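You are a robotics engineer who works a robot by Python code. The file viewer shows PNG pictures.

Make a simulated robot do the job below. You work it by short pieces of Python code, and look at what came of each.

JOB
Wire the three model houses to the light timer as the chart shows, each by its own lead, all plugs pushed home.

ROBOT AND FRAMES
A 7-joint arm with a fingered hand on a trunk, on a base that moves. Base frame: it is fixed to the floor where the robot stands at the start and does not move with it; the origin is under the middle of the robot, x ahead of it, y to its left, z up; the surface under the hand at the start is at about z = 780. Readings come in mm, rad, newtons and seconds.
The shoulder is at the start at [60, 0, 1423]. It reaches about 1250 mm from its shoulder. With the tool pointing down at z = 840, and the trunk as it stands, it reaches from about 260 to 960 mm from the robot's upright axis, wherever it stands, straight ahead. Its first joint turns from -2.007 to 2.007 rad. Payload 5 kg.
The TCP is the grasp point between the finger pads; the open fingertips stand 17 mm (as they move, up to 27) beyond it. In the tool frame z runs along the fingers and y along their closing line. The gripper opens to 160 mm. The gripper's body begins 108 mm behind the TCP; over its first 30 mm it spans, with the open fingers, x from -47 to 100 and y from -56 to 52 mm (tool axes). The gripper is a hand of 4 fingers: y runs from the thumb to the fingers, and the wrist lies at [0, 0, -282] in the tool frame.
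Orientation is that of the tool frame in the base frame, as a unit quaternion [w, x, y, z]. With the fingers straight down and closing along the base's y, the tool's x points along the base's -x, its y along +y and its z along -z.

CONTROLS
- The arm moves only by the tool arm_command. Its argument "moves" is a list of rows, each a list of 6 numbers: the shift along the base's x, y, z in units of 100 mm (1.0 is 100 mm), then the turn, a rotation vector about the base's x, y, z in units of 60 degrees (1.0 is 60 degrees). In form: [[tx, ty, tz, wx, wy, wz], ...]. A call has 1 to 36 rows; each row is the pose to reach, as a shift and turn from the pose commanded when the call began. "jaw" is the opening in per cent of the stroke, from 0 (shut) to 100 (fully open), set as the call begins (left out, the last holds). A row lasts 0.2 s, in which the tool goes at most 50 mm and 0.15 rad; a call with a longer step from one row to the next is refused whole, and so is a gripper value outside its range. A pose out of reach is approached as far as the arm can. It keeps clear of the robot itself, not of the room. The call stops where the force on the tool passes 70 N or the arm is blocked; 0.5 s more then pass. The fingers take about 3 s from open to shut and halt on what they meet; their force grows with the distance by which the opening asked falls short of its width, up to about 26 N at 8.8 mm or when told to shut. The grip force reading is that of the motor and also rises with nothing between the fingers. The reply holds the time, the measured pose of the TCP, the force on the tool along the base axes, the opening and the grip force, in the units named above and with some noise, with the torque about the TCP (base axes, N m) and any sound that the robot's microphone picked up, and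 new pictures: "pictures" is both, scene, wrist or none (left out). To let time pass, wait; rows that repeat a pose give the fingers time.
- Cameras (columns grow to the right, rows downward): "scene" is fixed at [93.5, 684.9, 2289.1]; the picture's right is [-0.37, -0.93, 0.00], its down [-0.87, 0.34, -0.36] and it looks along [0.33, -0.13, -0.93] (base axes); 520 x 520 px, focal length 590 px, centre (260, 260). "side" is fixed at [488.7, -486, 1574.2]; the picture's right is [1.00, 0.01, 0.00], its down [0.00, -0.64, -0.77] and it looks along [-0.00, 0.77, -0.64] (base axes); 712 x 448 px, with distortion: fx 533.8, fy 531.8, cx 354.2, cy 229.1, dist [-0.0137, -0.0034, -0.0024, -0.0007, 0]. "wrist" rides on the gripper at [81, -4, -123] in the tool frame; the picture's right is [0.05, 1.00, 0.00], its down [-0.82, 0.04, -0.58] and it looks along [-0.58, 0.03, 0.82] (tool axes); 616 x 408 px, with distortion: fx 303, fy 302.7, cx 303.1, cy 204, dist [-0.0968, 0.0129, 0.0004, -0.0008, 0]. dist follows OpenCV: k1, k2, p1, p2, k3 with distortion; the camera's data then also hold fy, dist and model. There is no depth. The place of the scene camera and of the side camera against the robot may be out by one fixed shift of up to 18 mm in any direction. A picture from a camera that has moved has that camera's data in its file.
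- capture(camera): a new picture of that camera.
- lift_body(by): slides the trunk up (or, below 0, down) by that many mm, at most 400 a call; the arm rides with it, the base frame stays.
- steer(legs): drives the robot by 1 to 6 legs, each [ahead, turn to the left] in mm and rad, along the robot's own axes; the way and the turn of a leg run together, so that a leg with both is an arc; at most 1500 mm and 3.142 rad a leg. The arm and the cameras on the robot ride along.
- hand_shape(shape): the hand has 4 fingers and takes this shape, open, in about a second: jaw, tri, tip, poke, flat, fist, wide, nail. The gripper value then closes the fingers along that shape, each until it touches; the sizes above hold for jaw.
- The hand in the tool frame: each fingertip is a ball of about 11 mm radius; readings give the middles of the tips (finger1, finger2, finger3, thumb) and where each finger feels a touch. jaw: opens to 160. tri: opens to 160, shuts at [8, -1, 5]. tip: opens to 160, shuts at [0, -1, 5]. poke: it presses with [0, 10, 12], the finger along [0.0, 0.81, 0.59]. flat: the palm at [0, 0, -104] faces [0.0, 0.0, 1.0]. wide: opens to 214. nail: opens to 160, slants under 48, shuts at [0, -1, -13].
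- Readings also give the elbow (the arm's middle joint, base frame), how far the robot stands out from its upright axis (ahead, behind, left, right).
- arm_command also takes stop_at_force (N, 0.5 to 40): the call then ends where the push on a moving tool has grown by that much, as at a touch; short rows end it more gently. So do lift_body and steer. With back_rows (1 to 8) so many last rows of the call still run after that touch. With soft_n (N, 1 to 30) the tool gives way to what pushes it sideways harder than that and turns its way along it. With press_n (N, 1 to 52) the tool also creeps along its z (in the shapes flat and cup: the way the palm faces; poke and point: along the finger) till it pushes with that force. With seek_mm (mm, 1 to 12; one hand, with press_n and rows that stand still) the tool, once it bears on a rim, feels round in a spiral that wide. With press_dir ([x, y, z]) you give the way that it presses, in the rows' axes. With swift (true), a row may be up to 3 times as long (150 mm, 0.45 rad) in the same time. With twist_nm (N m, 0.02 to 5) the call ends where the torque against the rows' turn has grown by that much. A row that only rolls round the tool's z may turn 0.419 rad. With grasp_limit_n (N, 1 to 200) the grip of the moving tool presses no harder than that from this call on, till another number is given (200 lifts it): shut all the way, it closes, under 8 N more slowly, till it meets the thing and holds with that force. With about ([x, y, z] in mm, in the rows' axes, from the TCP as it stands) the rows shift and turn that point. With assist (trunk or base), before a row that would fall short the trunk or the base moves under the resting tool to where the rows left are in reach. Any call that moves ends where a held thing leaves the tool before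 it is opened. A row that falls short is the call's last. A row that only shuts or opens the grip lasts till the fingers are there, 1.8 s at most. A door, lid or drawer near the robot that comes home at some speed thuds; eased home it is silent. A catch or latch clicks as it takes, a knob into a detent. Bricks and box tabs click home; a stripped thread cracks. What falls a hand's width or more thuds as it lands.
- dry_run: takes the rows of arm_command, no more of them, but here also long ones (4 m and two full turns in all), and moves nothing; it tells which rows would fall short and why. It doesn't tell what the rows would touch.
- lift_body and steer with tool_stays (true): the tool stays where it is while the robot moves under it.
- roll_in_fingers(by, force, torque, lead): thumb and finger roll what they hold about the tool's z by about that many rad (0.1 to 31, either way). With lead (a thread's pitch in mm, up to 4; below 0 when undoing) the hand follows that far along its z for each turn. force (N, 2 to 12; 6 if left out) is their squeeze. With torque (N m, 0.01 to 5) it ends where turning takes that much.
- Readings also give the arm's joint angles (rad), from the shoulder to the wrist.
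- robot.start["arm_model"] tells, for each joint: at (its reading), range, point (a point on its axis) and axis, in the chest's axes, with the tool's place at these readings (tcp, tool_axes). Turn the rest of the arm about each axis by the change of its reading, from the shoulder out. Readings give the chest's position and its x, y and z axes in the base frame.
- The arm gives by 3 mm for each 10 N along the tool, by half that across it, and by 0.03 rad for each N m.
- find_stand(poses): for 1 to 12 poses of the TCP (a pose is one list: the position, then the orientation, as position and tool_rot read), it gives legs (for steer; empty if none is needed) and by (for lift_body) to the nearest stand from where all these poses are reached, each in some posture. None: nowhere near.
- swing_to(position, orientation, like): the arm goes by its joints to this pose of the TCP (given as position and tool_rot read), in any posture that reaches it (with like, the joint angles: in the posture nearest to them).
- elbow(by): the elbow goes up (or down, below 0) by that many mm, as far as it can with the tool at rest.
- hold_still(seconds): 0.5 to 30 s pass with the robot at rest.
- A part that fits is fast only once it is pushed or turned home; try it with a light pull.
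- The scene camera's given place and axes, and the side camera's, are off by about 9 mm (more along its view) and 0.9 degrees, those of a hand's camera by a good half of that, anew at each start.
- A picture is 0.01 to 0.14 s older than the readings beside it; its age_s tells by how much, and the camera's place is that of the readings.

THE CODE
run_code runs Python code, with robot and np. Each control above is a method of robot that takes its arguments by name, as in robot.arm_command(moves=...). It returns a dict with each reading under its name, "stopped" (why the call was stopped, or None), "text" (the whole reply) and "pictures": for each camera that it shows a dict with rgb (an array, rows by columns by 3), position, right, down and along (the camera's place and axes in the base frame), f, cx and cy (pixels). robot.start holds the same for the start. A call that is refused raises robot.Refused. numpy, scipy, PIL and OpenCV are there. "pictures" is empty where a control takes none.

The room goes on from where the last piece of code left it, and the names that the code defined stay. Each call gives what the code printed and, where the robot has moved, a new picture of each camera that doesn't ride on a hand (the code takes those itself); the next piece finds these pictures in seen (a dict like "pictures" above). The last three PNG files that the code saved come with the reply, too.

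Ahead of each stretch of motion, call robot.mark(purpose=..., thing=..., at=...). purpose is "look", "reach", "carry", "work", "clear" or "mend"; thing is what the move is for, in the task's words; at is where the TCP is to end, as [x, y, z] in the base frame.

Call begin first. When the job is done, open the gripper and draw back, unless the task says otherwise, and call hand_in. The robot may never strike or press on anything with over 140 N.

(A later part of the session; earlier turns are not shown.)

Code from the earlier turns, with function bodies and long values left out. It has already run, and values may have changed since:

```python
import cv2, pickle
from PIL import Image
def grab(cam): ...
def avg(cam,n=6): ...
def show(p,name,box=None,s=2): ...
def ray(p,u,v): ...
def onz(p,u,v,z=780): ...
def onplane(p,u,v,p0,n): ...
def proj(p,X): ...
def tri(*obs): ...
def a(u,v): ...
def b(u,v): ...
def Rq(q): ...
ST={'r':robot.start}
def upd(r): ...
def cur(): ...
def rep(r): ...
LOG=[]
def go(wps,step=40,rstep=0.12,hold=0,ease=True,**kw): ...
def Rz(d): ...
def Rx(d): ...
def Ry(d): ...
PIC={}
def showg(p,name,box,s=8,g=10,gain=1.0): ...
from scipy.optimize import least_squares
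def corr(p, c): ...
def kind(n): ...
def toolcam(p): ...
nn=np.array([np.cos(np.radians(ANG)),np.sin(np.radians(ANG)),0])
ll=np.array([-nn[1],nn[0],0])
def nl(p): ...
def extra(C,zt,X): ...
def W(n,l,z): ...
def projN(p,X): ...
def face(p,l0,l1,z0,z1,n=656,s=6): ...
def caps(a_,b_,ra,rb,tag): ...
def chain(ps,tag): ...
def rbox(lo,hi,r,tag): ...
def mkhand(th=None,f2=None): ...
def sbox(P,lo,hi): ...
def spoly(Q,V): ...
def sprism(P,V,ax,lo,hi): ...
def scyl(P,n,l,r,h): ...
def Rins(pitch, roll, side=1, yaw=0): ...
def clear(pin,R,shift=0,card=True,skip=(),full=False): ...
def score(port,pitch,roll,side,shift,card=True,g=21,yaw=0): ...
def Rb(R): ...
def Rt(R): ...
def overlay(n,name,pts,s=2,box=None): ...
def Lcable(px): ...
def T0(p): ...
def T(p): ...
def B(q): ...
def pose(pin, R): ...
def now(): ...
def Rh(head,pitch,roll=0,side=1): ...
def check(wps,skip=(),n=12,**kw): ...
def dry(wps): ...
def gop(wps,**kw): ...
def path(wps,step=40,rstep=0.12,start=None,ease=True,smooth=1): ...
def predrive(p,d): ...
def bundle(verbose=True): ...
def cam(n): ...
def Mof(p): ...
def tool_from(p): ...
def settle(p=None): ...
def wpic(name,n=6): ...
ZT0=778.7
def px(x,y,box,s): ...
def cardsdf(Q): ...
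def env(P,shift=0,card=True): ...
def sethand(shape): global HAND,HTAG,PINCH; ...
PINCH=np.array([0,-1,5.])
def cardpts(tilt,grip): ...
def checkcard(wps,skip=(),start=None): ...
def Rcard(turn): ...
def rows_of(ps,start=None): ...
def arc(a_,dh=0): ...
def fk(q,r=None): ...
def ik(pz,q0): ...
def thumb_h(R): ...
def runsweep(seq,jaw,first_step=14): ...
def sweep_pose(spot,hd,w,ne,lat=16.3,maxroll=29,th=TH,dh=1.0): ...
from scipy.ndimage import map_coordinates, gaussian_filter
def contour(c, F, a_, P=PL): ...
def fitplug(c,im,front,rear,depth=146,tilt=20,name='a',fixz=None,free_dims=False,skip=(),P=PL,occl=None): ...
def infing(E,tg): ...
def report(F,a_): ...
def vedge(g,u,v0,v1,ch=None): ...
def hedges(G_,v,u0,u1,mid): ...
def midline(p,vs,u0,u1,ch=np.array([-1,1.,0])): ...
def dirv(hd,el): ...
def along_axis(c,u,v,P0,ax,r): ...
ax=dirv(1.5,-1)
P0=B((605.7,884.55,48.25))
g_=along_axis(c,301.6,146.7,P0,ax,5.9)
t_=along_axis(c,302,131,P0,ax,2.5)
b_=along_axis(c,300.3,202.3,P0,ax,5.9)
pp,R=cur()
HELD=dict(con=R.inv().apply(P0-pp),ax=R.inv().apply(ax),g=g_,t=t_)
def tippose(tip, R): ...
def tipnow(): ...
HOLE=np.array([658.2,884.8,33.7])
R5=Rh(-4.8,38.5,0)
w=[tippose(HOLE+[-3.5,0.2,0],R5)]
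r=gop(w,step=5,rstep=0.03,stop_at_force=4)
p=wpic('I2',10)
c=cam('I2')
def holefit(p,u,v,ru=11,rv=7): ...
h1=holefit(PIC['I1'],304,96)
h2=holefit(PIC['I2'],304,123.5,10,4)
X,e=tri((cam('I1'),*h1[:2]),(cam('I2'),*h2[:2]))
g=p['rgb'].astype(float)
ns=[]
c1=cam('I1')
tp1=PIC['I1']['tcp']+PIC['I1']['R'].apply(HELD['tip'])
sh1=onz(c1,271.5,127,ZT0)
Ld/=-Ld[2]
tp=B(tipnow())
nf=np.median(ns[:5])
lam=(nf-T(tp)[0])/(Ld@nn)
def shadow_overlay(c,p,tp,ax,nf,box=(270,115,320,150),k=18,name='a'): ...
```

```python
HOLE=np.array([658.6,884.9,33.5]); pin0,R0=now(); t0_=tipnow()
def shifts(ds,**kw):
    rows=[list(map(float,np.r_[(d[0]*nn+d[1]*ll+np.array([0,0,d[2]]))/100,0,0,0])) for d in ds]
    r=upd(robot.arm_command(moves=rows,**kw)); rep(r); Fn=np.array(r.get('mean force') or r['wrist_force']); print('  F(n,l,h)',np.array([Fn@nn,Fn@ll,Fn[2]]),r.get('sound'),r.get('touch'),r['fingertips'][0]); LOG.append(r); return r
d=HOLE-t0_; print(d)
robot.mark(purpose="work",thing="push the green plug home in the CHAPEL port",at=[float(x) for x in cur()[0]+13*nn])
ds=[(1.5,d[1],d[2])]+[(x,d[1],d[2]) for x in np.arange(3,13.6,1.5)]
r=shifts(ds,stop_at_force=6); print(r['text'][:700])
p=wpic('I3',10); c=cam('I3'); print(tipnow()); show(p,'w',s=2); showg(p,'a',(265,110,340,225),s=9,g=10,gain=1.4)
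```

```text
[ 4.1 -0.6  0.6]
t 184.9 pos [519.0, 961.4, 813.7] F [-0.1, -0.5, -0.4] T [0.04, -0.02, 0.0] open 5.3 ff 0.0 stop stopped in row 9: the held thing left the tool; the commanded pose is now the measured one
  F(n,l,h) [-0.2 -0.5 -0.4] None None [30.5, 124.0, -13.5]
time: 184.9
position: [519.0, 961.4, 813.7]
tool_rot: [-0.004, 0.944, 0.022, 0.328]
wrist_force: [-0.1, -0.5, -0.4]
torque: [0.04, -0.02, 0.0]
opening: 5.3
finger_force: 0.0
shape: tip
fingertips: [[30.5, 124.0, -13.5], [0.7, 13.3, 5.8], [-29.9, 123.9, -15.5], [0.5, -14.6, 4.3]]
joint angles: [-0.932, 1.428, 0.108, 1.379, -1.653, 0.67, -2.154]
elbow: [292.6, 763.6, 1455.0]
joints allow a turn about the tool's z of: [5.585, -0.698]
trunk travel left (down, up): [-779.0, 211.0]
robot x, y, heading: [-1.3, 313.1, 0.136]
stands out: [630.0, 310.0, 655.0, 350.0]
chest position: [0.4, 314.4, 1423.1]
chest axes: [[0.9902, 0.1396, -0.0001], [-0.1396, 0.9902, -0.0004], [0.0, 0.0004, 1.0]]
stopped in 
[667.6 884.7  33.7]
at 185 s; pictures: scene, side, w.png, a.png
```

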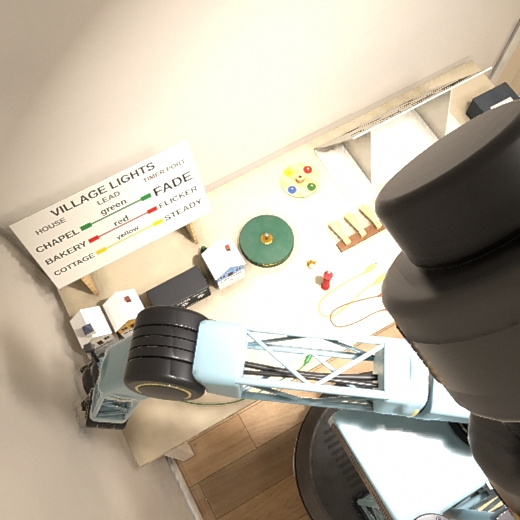

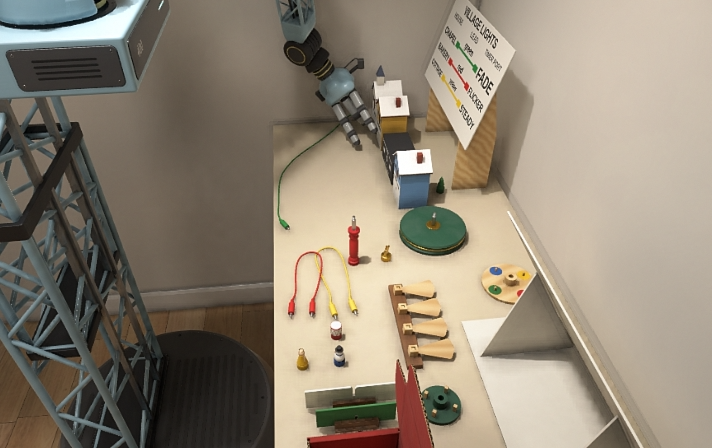

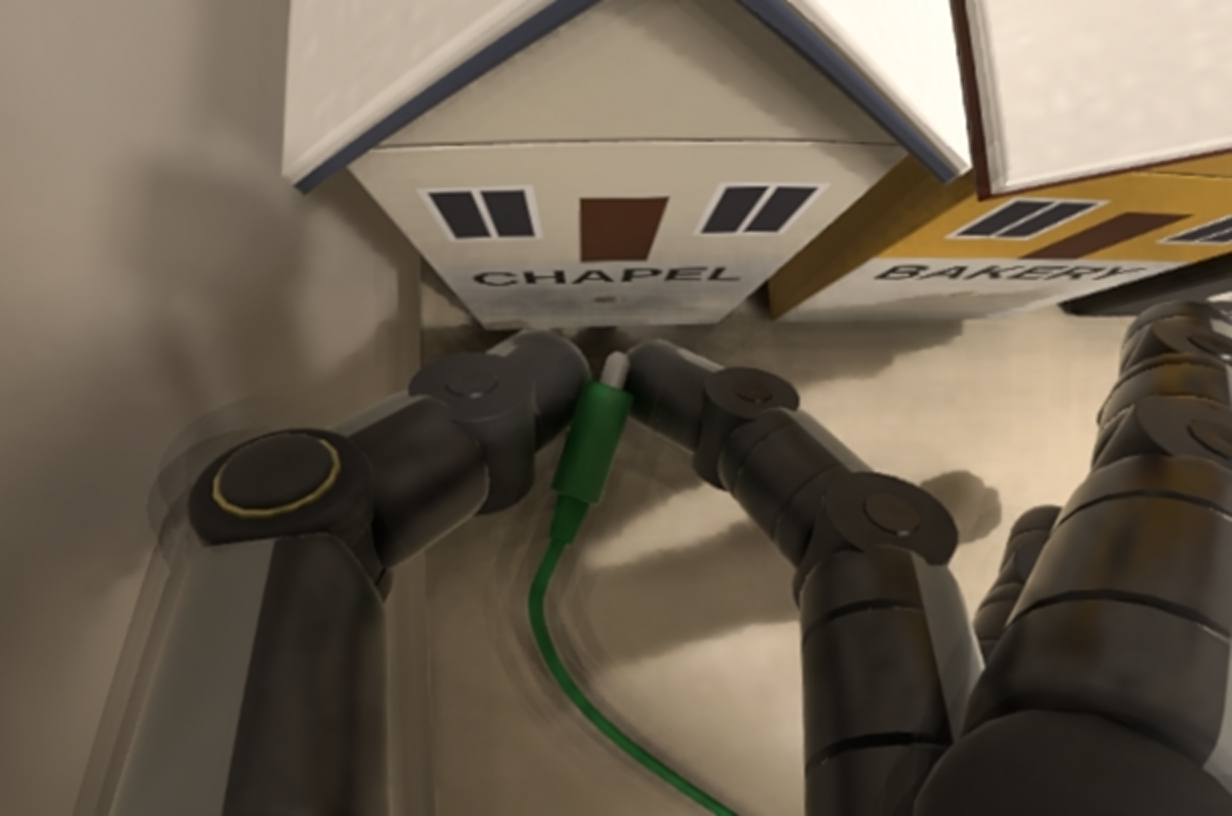

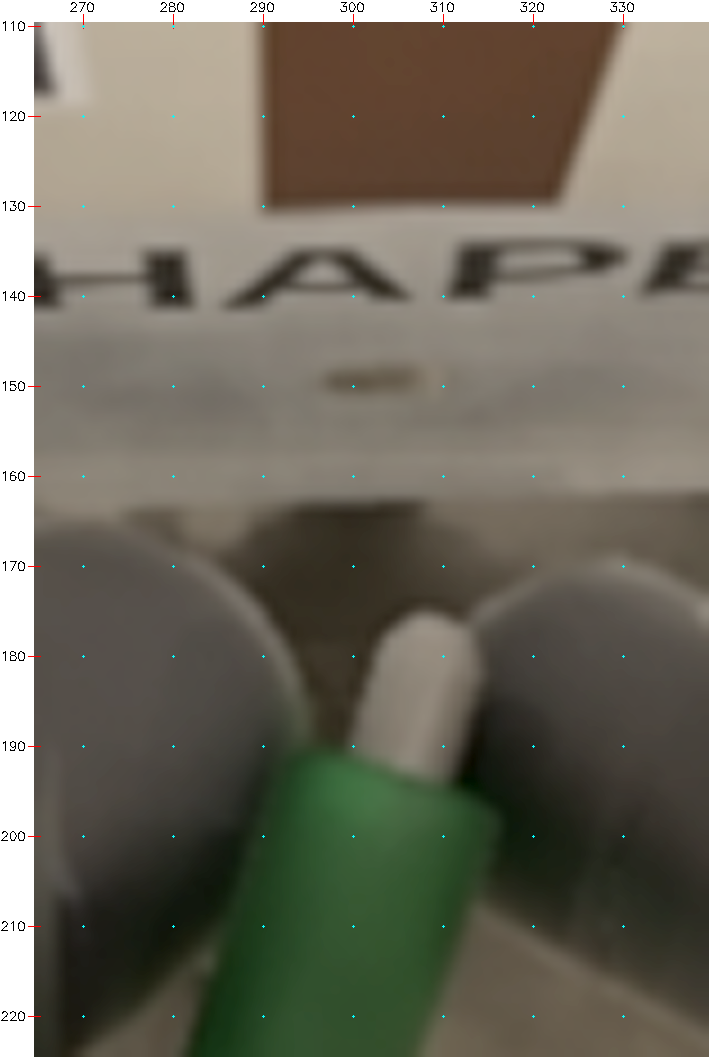

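```python
w=[((624,876,24),Rh(-2,38,0))]; print(check(w))
robot.mark(purpose="mend",thing="green lead, let the slipped plug down onto the table",at=[float(x) for x in pose(*w[0])[0]])
r=gop(w,step=7,hold=2,jaw=14,stop_at_force=6)
p=wpic('I4',6); show(p,'w',s=2)
PIC['D5']=avg('side',6); PIC['S5']=avg('scene',6); showg(PIC['D5'],'a',(255,185,315,245),s=12,g=10); showg(PIC['S5'],'b',(280,335,335,390),s=12,g=10)
```

```text
((-1.0, 'table', 'curl'), [624.0, 876.0, 24.0])
t 186.8 pos [504.1, 947.2, 807.3] F [0.5, -0.5, -0.3] T [0.01, 0.01, -0.01] open 22.1 ff 0.1 stop None
  pinch [623.6 876.2  24.5]
at 187 s; pictures: scene, side, w.png, a.png, b.png
```

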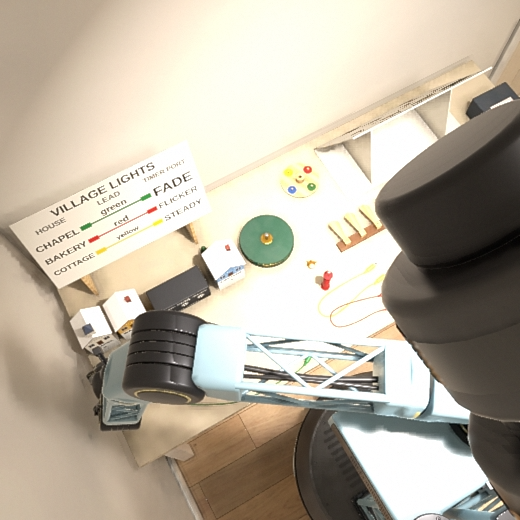

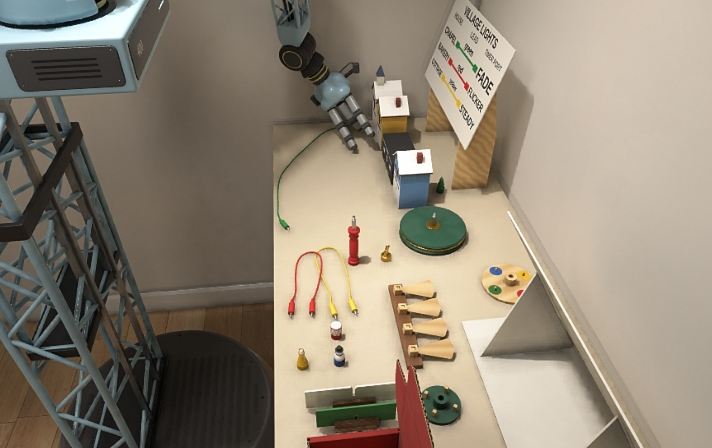

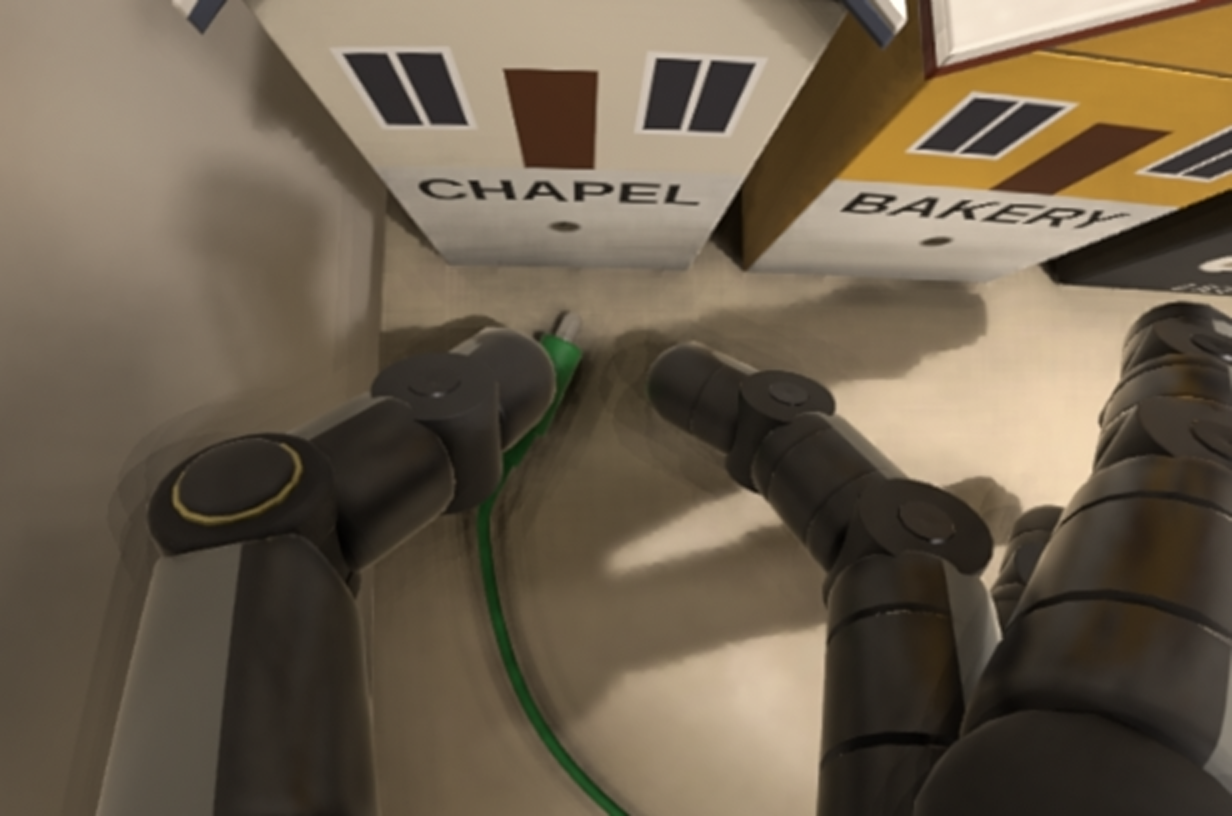

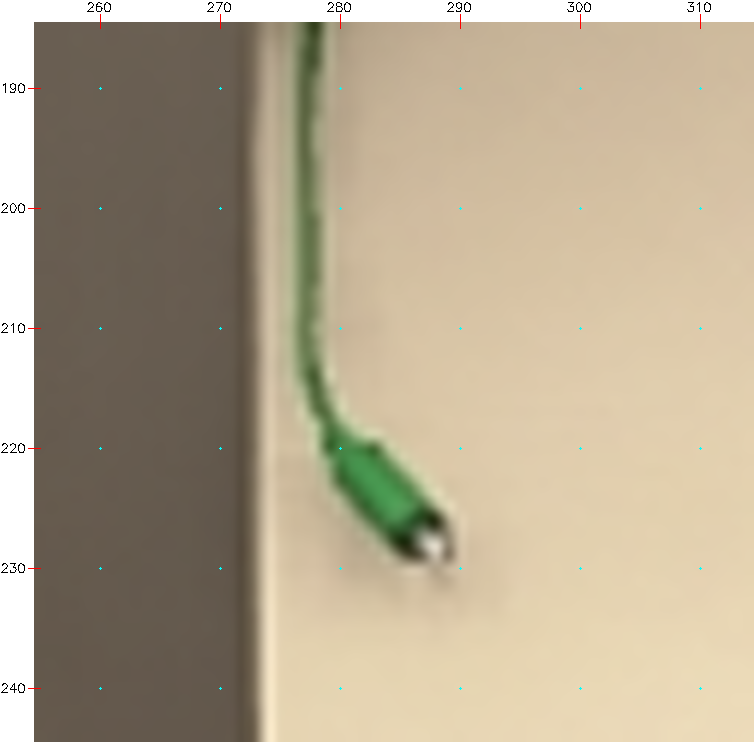

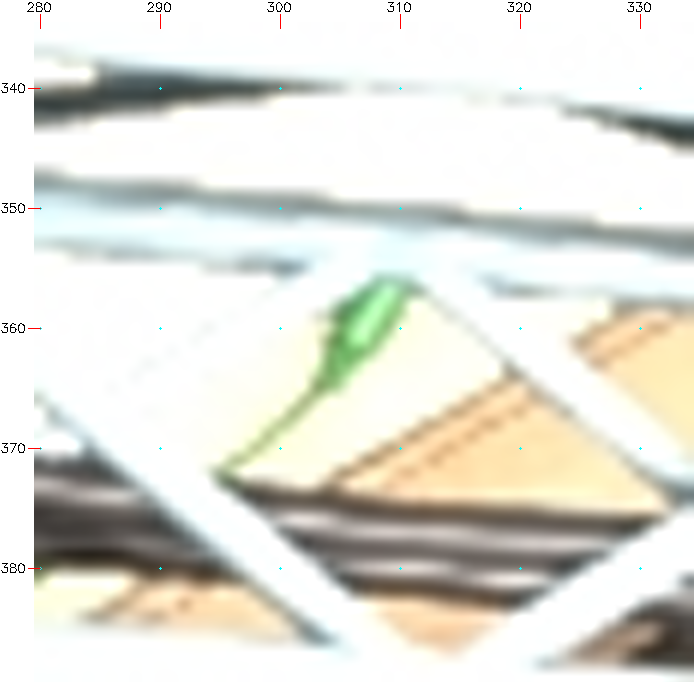

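```python
import linecache
ks=sorted([k for k in linecache.cache if k.startswith('code')],key=lambda s:int(s[4:])); print(ks[-20:])
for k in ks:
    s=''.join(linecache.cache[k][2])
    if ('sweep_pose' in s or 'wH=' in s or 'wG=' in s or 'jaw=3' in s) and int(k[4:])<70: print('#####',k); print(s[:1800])
for uv in [(281,221),(286.8,227.3)]: print(T(onz(cam('D5'),*uv,ZT0+5.9)))
```

```text
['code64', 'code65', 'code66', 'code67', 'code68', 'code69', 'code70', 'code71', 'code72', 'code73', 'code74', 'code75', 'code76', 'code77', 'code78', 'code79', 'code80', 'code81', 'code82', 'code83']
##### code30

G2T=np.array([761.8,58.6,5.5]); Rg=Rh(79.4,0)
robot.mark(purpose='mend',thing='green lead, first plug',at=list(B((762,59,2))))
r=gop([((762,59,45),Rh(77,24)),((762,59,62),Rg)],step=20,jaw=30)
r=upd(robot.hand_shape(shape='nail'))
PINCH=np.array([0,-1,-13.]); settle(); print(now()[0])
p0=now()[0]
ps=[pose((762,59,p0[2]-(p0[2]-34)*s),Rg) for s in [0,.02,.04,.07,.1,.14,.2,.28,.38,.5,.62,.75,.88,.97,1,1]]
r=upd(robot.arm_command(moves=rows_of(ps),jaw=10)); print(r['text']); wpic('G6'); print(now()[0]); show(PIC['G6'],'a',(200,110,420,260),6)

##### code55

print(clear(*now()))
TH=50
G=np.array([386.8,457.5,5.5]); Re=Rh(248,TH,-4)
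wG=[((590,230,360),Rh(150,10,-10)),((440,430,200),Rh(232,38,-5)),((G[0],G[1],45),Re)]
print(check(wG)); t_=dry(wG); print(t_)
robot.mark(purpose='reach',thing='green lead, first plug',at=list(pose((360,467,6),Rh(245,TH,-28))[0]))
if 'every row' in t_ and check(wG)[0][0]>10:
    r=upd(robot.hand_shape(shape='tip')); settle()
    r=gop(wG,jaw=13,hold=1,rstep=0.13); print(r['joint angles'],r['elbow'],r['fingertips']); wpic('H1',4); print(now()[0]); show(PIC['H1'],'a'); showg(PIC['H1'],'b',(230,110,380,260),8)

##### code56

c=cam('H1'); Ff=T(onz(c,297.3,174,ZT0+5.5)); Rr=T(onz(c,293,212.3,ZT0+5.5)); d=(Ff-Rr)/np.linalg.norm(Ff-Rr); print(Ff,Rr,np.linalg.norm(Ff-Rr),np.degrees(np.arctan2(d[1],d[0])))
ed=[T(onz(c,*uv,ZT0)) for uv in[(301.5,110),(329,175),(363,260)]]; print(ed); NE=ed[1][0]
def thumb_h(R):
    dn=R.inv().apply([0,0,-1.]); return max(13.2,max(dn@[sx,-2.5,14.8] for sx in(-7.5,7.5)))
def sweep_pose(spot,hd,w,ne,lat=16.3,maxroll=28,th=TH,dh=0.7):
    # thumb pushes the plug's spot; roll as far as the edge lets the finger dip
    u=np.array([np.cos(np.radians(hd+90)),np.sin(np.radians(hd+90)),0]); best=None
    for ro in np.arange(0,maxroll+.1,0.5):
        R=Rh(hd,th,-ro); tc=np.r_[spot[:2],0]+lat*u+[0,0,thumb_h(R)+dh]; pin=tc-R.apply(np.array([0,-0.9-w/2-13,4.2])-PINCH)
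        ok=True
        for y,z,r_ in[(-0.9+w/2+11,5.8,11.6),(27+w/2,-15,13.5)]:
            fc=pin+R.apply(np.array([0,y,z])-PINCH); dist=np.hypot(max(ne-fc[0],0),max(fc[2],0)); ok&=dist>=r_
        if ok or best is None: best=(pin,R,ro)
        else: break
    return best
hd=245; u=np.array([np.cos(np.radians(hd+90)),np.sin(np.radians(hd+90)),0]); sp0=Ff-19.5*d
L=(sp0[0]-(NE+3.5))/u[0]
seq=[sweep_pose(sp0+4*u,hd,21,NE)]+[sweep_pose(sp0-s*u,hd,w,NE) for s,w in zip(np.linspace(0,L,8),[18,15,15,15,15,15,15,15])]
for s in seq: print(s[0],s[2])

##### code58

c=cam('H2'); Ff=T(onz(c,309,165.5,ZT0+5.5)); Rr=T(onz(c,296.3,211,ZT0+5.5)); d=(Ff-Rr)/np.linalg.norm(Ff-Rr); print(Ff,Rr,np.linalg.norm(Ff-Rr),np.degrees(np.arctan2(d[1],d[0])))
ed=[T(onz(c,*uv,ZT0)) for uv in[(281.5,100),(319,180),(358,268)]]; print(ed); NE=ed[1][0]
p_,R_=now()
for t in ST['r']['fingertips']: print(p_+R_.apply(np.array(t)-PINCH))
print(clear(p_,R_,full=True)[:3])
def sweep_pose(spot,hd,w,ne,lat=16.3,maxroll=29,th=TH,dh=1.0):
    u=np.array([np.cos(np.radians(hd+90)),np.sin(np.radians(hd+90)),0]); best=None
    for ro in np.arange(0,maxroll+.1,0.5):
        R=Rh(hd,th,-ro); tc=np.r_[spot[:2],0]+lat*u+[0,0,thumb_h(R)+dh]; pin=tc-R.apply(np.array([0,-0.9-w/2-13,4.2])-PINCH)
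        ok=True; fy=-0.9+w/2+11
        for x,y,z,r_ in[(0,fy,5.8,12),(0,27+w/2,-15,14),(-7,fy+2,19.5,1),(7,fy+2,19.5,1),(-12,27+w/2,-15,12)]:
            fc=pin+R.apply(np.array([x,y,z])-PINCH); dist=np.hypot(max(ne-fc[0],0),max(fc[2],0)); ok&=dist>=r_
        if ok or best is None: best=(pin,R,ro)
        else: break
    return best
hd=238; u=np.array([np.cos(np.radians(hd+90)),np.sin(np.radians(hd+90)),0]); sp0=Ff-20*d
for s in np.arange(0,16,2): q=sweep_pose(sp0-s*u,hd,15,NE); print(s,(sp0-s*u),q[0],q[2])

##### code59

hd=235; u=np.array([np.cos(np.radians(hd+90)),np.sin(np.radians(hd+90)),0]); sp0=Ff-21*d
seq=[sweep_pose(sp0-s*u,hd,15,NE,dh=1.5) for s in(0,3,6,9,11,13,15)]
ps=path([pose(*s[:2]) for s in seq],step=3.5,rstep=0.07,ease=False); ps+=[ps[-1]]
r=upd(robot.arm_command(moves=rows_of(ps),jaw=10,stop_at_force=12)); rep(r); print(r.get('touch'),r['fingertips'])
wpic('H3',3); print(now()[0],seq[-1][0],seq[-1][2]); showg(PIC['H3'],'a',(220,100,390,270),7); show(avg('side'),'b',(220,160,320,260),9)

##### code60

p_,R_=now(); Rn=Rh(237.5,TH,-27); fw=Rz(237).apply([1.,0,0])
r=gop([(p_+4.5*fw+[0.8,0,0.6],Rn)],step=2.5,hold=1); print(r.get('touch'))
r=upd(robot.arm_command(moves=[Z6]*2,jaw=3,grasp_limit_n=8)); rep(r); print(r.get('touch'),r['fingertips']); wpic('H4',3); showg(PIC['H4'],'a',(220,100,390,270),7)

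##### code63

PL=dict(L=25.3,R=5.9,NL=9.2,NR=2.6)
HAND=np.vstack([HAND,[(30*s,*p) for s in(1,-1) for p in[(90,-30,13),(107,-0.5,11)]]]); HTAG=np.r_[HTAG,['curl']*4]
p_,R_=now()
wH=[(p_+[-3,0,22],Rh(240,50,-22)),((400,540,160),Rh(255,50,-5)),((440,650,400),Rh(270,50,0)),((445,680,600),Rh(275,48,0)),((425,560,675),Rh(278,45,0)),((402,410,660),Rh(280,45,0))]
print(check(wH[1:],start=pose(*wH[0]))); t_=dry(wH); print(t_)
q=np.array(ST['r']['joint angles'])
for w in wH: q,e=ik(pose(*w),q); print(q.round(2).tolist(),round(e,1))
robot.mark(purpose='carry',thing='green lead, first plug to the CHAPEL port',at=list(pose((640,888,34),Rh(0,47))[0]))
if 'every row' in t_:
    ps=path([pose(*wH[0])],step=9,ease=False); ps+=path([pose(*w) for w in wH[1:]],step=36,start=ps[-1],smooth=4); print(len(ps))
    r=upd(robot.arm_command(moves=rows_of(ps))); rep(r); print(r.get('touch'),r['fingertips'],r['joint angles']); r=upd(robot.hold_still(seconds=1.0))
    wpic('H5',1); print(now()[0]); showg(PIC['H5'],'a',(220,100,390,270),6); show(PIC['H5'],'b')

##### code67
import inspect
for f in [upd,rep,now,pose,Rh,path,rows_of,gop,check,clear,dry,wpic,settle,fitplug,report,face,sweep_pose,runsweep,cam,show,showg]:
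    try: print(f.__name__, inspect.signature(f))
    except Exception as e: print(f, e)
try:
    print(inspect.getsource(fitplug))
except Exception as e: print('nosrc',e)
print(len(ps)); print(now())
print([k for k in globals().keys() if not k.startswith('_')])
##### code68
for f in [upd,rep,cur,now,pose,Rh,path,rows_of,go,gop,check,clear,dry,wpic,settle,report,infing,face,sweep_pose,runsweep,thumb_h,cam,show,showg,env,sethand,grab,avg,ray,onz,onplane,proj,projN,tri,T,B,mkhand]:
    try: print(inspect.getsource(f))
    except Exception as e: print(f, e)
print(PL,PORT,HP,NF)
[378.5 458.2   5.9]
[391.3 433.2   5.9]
at 187 s; pictures: none, as the robot has not moved
```

```python
wJ=[((612,868,60),Rh(355,40,0)),((520,720,115),Rh(325,46,0)),((400,500,85),Rh(293,50,-3)),((381,453,42),Rh(287,50,-4))]
print(check(wJ[1:],start=pose(*wJ[0]))); t_=dry(wJ); print(t_)
q=np.array(ST['r']['joint angles'])
for w in wJ+[((360,455,6),Rh(280,50,-28)),((360,455,6),Rh(265,50,-28))]: q,e=ik(pose(*w),q); print(q.round(2).tolist(),round(e,1))
if 'every row' in t_:
    robot.mark(purpose='mend',thing='green lead, take its other plug at the table edge',at=[float(x) for x in pose((360,455,6),Rh(280,50,-28))[0]])
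    r=gop(wJ,step=36,hold=1,jaw=13) ; print(r['joint angles'])
    p=wpic('J1',6); print(now()[0]); show(p,'w',s=2); showg(p,'a',(235,115,375,265),7)
```

```text
((25.7, 'wall', 'wrist'), [606.0, 858.0, 64.0])
every row is in reach
fingertips at the last pose, as now bent (base frame): [[208.0, 442.0, 848.0], [304.0, 489.0, 820.0], [197.0, 479.0, 802.0], [344.0, 509.0, 824.0]]
[-1.02, 1.35, 0.02, 1.53, -1.69, 0.64, -1.99] 0.0
[-1.1, 1.24, 0.02, 1.79, -1.31, 0.84, -1.72] 0.0
[-1.08, 1.32, -0.0, 2.04, -1.1, 0.76, -1.25] 0.0
[-1.04, 1.42, -0.01, 2.03, -1.13, 0.7, -1.12] 0.0
[-1.23, 1.55, -0.03, 1.97, -1.16, 0.74, -0.56] 0.0
[-1.06, 1.53, 0.01, 1.89, -0.96, 0.8, -0.68] 0.0
t 190.4 pos [321.4, 501.6, 826.3] F [1.0, -0.1, -0.3] T [-0.02, 0.06, -0.01] open 20.6 ff 0.1 stop None
  pinch [384.8 453.2  44.3]
[-0.93, 1.422, 0.08, 2.028, -1.255, 0.81, -1.049]
[383.9 453.5  42.3]
at 190 s; pictures: scene, side, w.png, a.png
```

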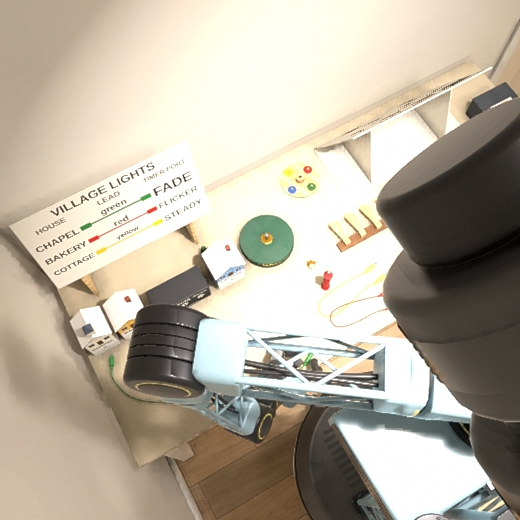

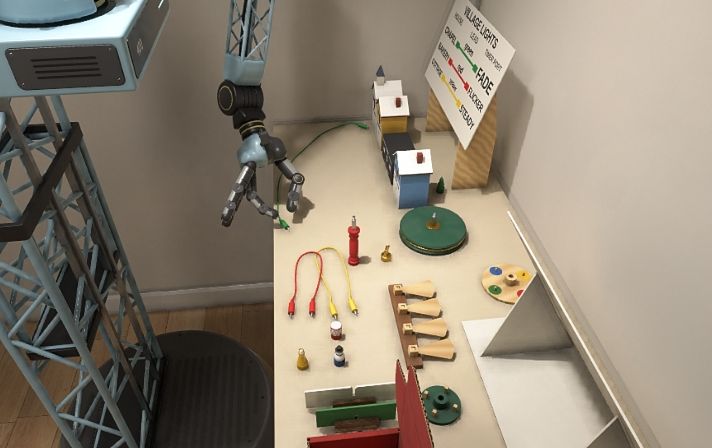

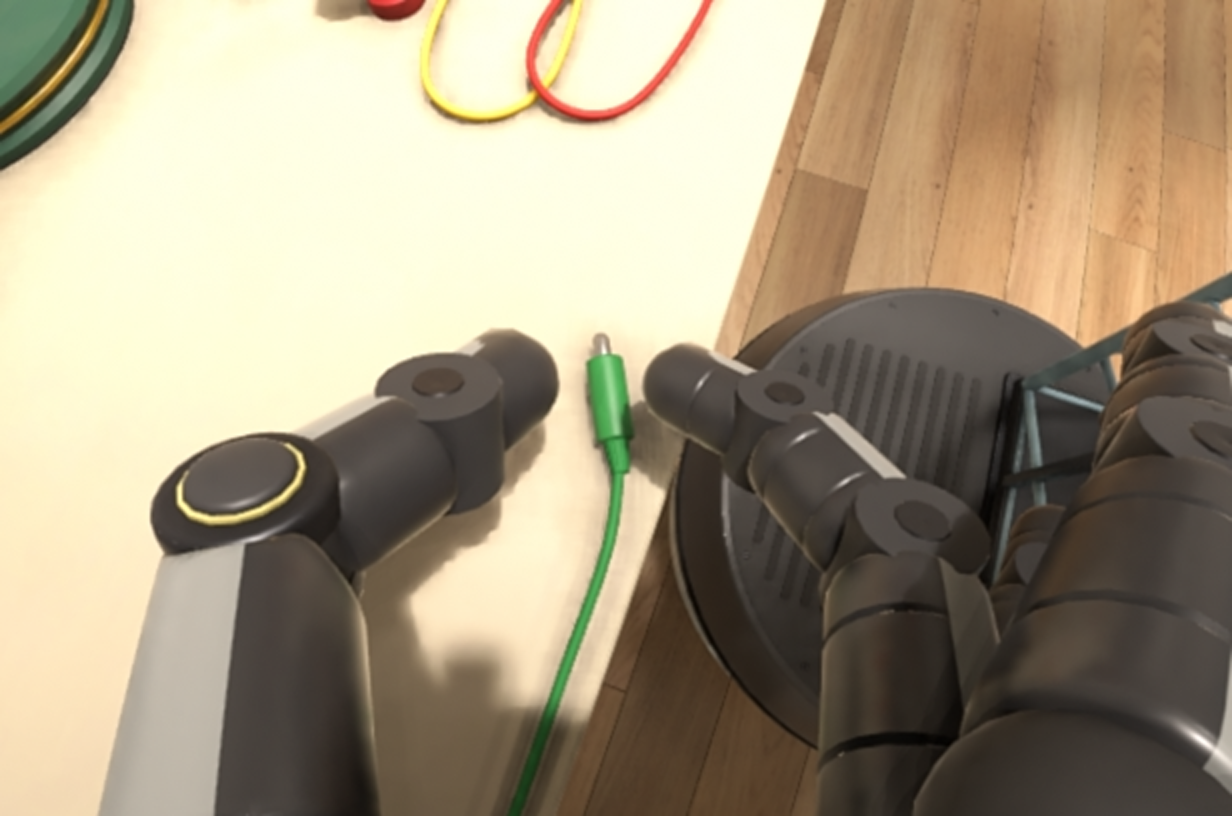

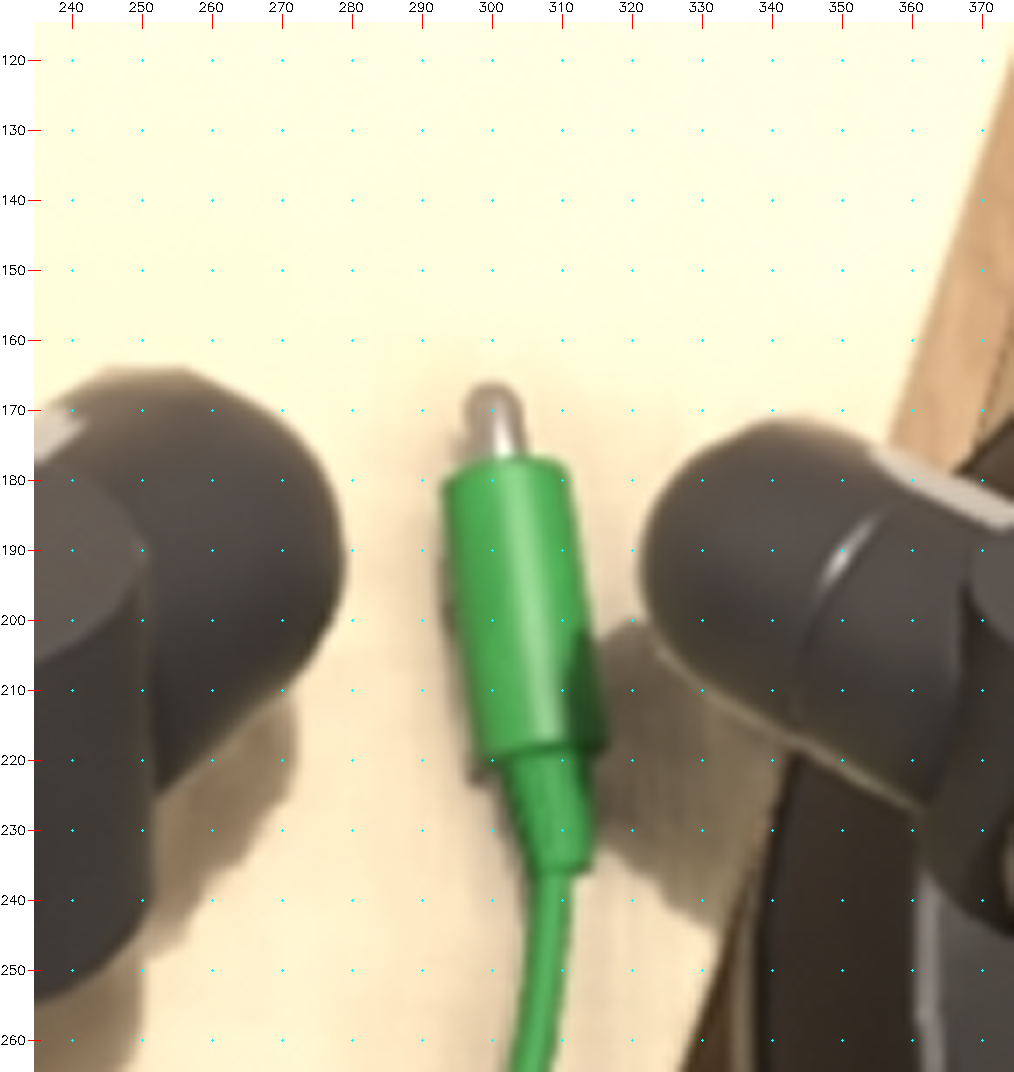

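```python
c=cam('J1'); p=PIC['J1']
def axis_profile(p,uv0,uv1,ext=25):
    uv0,uv1=np.array(uv0,float),np.array(uv1,float); d=(uv1-uv0)/np.linalg.norm(uv1-uv0); s=np.arange(-ext,np.linalg.norm(uv1-uv0)+ext,0.1); P=uv0+s[:,None]*d; nrm=np.array([d[1],-d[0]])
    g=np.mean([np.stack([map_coordinates(p['rgb'][...,k].astype(float),[P[:,1]+o*nrm[1],P[:,0]+o*nrm[0]],order=3) for k in range(3)],-1) for o in(-1,0,1)],0)
    return P,g
def widths(p,uv0,uv1,fr,w0=6,w1=15):
    uv0,uv1=np.array(uv0,float),np.array(uv1,float); d=(uv1-uv0)/np.linalg.norm(uv1-uv0); nrm=np.array([d[1],-d[0]]); out=[]; I=p['rgb'].astype(float)
    for f in fr:
        C=uv0+f*(uv1-uv0); e=[]
        for sg in(1,-1):
            s=np.arange(w0,w1,0.1); P=C+sg*s[:,None]*nrm
            g=np.mean([np.stack([map_coordinates(I[...,k],[P[:,1]+o*d[1],P[:,0]+o*d[0]],order=3) for k in range(3)],-1) for o in(-1,0,1)],0)
            gr=np.linalg.norm(np.gradient(gaussian_filter(g,(3,0)),axis=0),axis=1); e.append(sg*s[gr.argmax()])
        out.append((*(C+np.mean(e)*nrm),e[0]-e[1]))
    return np.array(out)
m=widths(p,(301.6,178),(307.3,219),np.linspace(.12,.5,5)); print(m.round(2).tolist())
X=onz(c,*m[2,:2],ZT0+5.6); dep=(X-c['position'])@c['along']; print('J1 depth',dep,'diam',m[:,2].mean()*dep/303)
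c4=cam('I4'); m4=widths(PIC['I4'],(280.5,171),(277.5,178),[.3,.6]); X=onz(c4,*m4[0,:2],ZT0+5.6); dep=(X-c4['position'])@c4['along']; print(m4.round(2).tolist(),'I4 diam',m4[:,2].mean()*dep/303)
Ff=onz(c,301.6,178,ZT0+5.6); Rr=onz(c,307.3,219,ZT0+5.6); ax=(Ff-Rr)/np.linalg.norm(Ff-Rr)
print('tip',along_axis(c,299.9,166,Ff,ax,1e-3),'front',along_axis(c,301.4,176.8,Ff,ax,5.6),'rear',along_axis(c,307.2,218.2,Ff,ax,5.6),'relief',along_axis(c,309.7,236.3,Ff,ax,2.8))
print(T(Ff),T(Rr),np.degrees(np.arctan2(ax@ll,ax@nn))%360,[T(onz(c,*uv,ZT0)) for uv in[(374.5,120),(357,172),(332.5,247)]])
for k in ['H4','H6','I1','I2']:
    uv={'H4':((303,149),(298.5,200)),'H6':((303,149),(301.2,202))}.get(k,((301.6,149),(300.4,202))); print(k,widths(PIC[k],*uv,np.linspace(.08,.35,4))[:,2].round(2))
```

```text
[[302.09, 182.95, 18.8], [302.63, 186.84, 19.2], [302.28, 190.86, 20.6], [302.72, 194.77, 21.2], [303.21, 198.67, 21.3]]
J1 depth 185.4043774267176 diam 12.372529741149258
[[278.45, 172.61, 26.1], [279.99, 175.75, 20.6]] I4 diam 12.712967683876576
tip 8.10000981626481 front -1.2942156491436725 rear -27.022252217600354 relief -37.22877493723393
[391.4 434.4   5.6] [379.4 457.8   5.6] 297.0734803706321 [array([359.6, 377.1,   0. ]), array([360. , 417.2,   0. ]), array([360., 468.,   0.])]
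H4 [22.9 23.1 23.6 23.7]
H6 [24.  24.7 26.2 25.2]
I1 [23.8 23.6 23.4 23.5]
I2 [23.1 23.6 23.7 23.5]
at 190 s; pictures: none, as the robot has not moved
```

```python
NE=360.0; d=(T(Ff)-T(Rr)); d/=np.linalg.norm(d); sp0=T(Ff)-1.3*d-20*d
def uvec(hd): return np.array([np.cos(np.radians(hd+90)),np.sin(np.radians(hd+90)),0])
u=uvec(280); L=(sp0[0]-(NE+2.5))/u[0]
seq=[sweep_pose(sp0+3*u,286,20,NE,dh=1.5)]+[sweep_pose(sp0-s*u,hd,w,NE,dh=1.5) for s,w,hd in zip(np.linspace(0,L,7),[17,15,15,15,15,15,15],np.linspace(286,277,7))]
for s in seq: print(s[0],s[2],clear(s[0],s[1]))
r=runsweep(seq,10,first_step=11)
p=wpic('J2',4); print(now()[0]); showg(p,'a',(225,105,385,265),6); show(avg('side'),'b',(220,160,320,260),9)
```

```text
[378.5 451.3  14.8] 3.0 (2.5, 'table', 'f2')
[377.  451.2  14.6] 3.5 (2.2, 'table', 'f2')
[374.8 451.1  13.8] 5.5 (0.9, 'table', 'f2')
[371.6 450.6  13.2] 7.0 (0.7, 'table', 'f2')
[368.6 450.2  11.7] 10.5 (0.2, 'table', 'f2')
[365.8 449.8   9.2] 16.0 (-0.2, 'table', 'f2')
[364.1 449.6   5. ] 26.5 (-0.3, 'table', 'f2')
[361.3 449.1   4.2] 29.0 (-0.1, 'table', 'thumb')
t 193.1 pos [307.3, 495.6, 798.3] F [1.0, 2.8, 7.1] T [-0.06, 0.05, 0.04] open 15.3 ff 0.2 stop stopped in row 9: the force on the tool changed by as much as was asked; the commanded pose now lies on the row's line, as far along as the tool got
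[None, [-6.0, 13.9, 16.4], None, None] [[30.5, 124.7, -14.9], [-0.2, 16.9, 4.7], [-30.0, 125.5, -14.6], [0.0, -20.5, 4.2]]
[368.9 448.8  17.3]
at 194 s; pictures: scene, side, a.png, b.png
```

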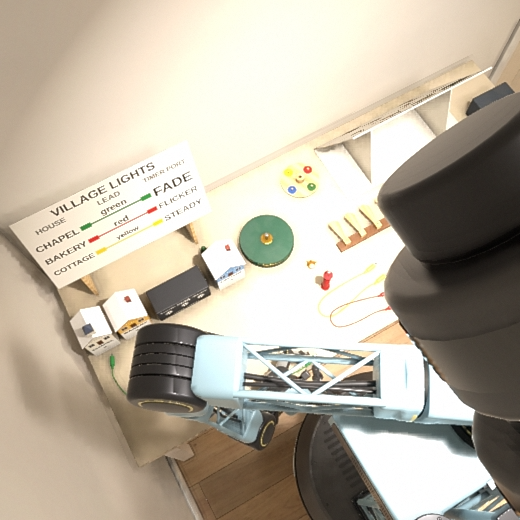

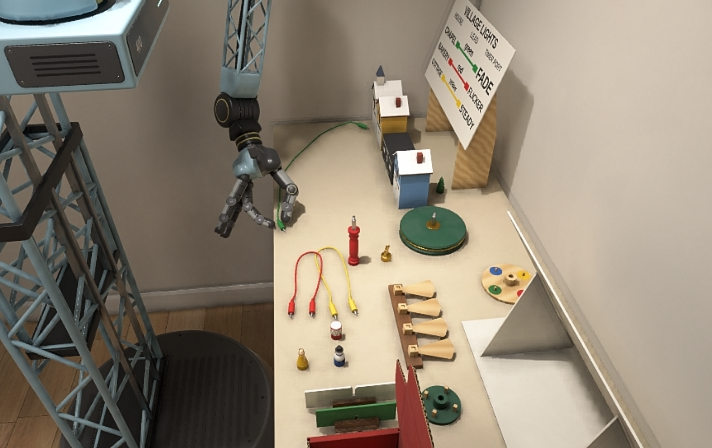

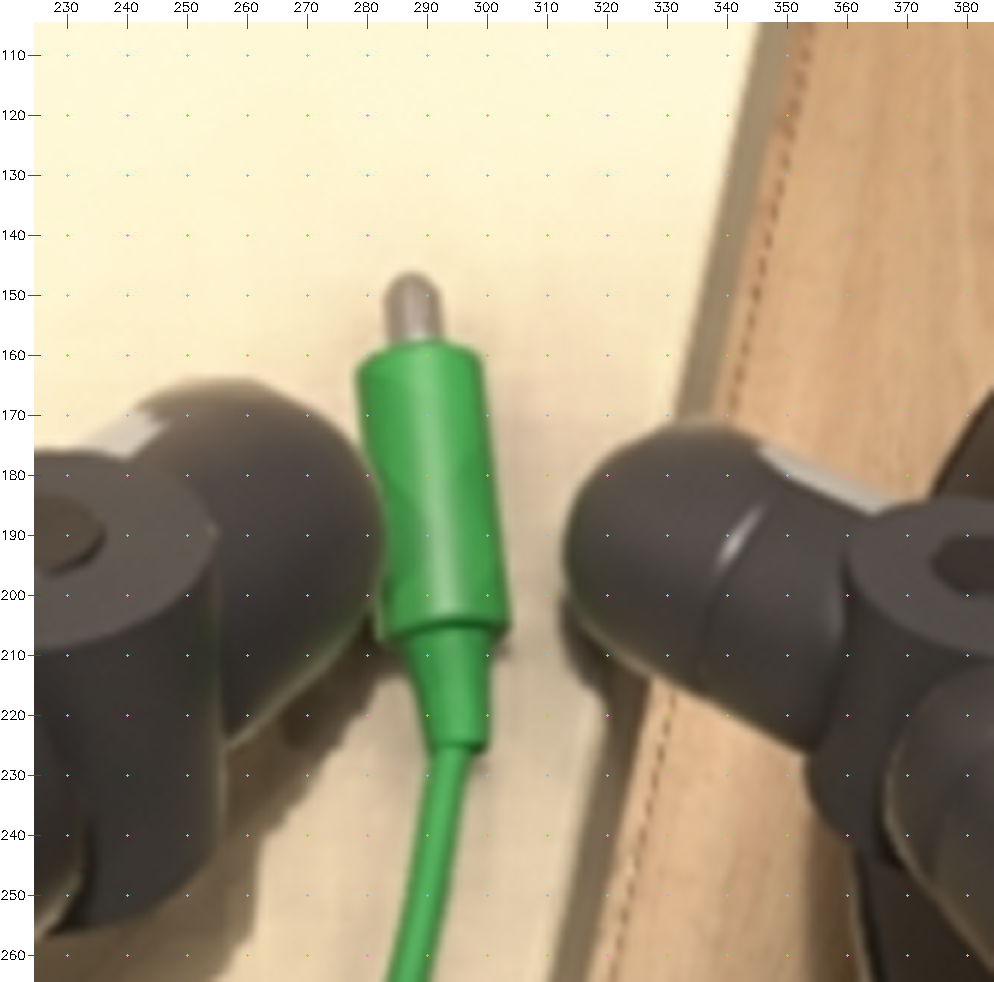

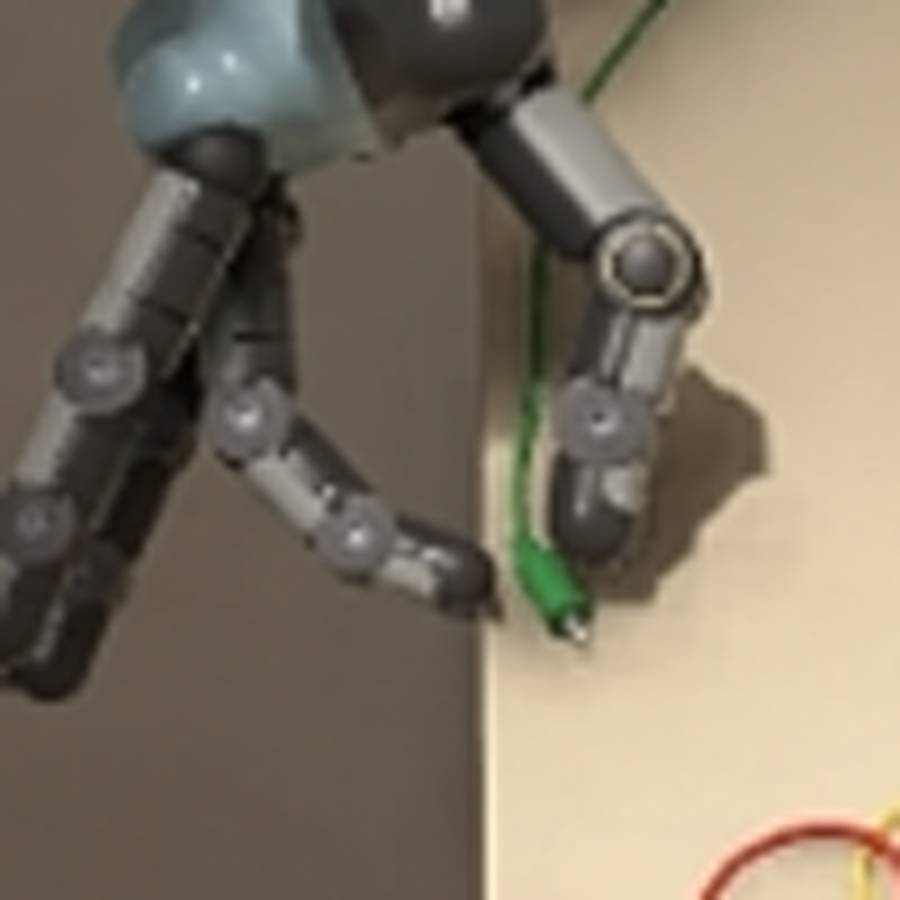

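```python
c=cam('J2')
def tableplug(c,f,r_,dz=0,tip=None,rel=None):
    # f: centre of the front rim's top, r_: centre of the rear rim's top (pixels)
    Ft=onz(c,*f,ZT0+dz+11.2); Rt_=onz(c,*r_,ZT0+dz+11.2); v=T(c['position']); F_,R_=T(Ft),T(Rt_); d=(F_-R_); L=np.linalg.norm(d); d/=L
    out=[]
    for X in(F_,R_):
        w=v-X; w-=(w@d)*d; w/=np.linalg.norm(w); X2=X+w*(5.6*w[2]-5.6)/w[2]; out.append(X2-5.6*w)
    return out[0],out[1],round(np.linalg.norm(out[0]-out[1]),2),round(np.degrees(np.arctan2(d[1],d[0]))%360,1)
print(tableplug(cam('J1'),(301.4,176.8),(307.2,218.2)))
for dz in(0,2,4): print(dz,tableplug(c,(288.6,157.7),(292.7,204.8),dz),[T(onz(c,*uv,ZT0+dz)) for uv in[(344.3,110),(331.3,168),(310.8,260)]])
p_,R_=now(); print('touch',p_+R_.apply(np.array([-6.0,13.9,16.4])-PINCH),[p_+R_.apply(np.array(t)-PINCH) for t in ST['r']['fingertips']])
def hpr(R):
    best=least_squares(lambda x:(Rh(*x)*R.inv()).as_rotvec(),[280,45,0]) ; x=best.x; x[0]%=360; return x
print(hpr(R_))
# common points: floor-free check of table height by triangulating the red and yellow loops is not possible here; use the edge in both views
for k,uvs in(('J1',[(374.5,120),(332.5,247)]),('J2',[(344.3,110),(310.8,260)])):
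    cc=cam(k); print(k,T(cc['position']),[T(onz(cc,*uv,ZT0)) for uv in uvs])
```

```text
(array([390.8, 435.6,   5.6]), array([379.1, 458.5,   5.6]), np.float64(25.73), np.float64(297.1))
0 (array([381.4, 429.9,   5.6]), array([373.3, 454.7,   5.6]), np.float64(26.08), np.float64(288.2)) [array([358.4, 390.5,   0. ]), array([358.8, 427.5,   0. ]), array([359.2, 478.7,   0. ])]
2 (array([380.8, 430.8,   7.6]), array([372.8, 455.2,   7.6]), np.float64(25.71), np.float64(288.2)) [array([358.1, 391.8,   2. ]), array([358.5, 428.3,   2. ]), array([358.9, 478.8,   2. ])]
4 (array([380.2, 431.6,   9.6]), array([372.2, 455.6,   9.6]), np.float64(25.35), np.float64(288.2)) [array([357.8, 393. ,   4. ]), array([358.2, 429.1,   4. ]), array([358.6, 478.9,   4. ])]
touch [357.9 441.8   2.7] [array([241.5, 420.7,  27. ]), array([351.7, 446.1,  13.8]), array([243.1, 460. , -19. ]), array([387.5, 453.1,  21.9])]
[280.7  50.4 -11.9]
J1 [362.4 493.  182.2] [array([359.6, 377.1,   0. ]), array([360., 468.,   0.])]
J2 [334.8 488.  154.8] [array([358.4, 390.5,   0. ]), array([359.2, 478.7,   0. ])]
at 194 s; pictures: none, as the robot has not moved
```

```python
DZ=3.0; NE=358.6
F_,R_,_,hd0=tableplug(c,(288.6,157.7),(292.7,204.8),DZ); d=(F_-R_)/np.linalg.norm(F_-R_); sp0=F_-20*d; u=uvec(280); L=(sp0[0]-(NE+1.5))/u[0]; print(sp0,L)
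def sw(spot,hd,w,dz=None,**kw):
    q=sweep_pose(spot,hd,w,NE,**kw); return (q[0]+[0,0,DZ if dz is None else dz],q[1],q[2])
seq=[sw(sp0-s*u,hd,15,dh=1.2,lat=14.6,maxroll=31) for s,hd in zip(np.linspace(1,L,6),np.linspace(282,278,6))]
for s in seq: print(s[0],s[2],clear(s[0]-[0,0,DZ],s[1]))
ps=path([pose(*s[:2]) for s in seq],step=3.0,rstep=0.06,ease=False); ps+=[ps[-1]]
r=upd(robot.arm_command(moves=rows_of(ps),stop_at_force=10)); rep(r); print(r.get('touch'),r['fingertips'])
p=wpic('J3',4); print(now()[0],hpr(now()[1])); showg(p,'a',(225,105,385,265),6); show(avg('side'),'b',(220,160,320,260),9)
```

```text
[374.2 450.2   8.6] 14.350742052694923
[368.  448.1  15. ] 9.0 (1.2, 'table', 'f2')
[365.6 447.7  13.5] 12.5 (1.3, 'table', 'f2')
[363.6 447.5  10.5] 19.0 (0.3, 'table', 'thumb')
[362.3 447.3   7.2] 28.0 (-0.4, 'table', 'thumb')
[360.2 447.    6.3] 31.0 (-0.5, 'table', 'thumb')
[357.6 446.5   6.3] 31.0 (-0.5, 'table', 'thumb')
t 195.9 pos [296.1, 492.5, 784.6] F [-0.8, 0.1, 0.6] T [0.03, 0.05, -0.02] open 15.3 ff 0.0 stop None
None [[30.5, 124.7, -14.9], [0.5, 19.0, 4.4], [-30.0, 125.5, -14.6], [-0.2, -20.2, 3.8]]
[357.7 446.1   2.7] [277.9  49.9 -30.9]
at 196 s; pictures: scene, side, a.png, b.png
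```

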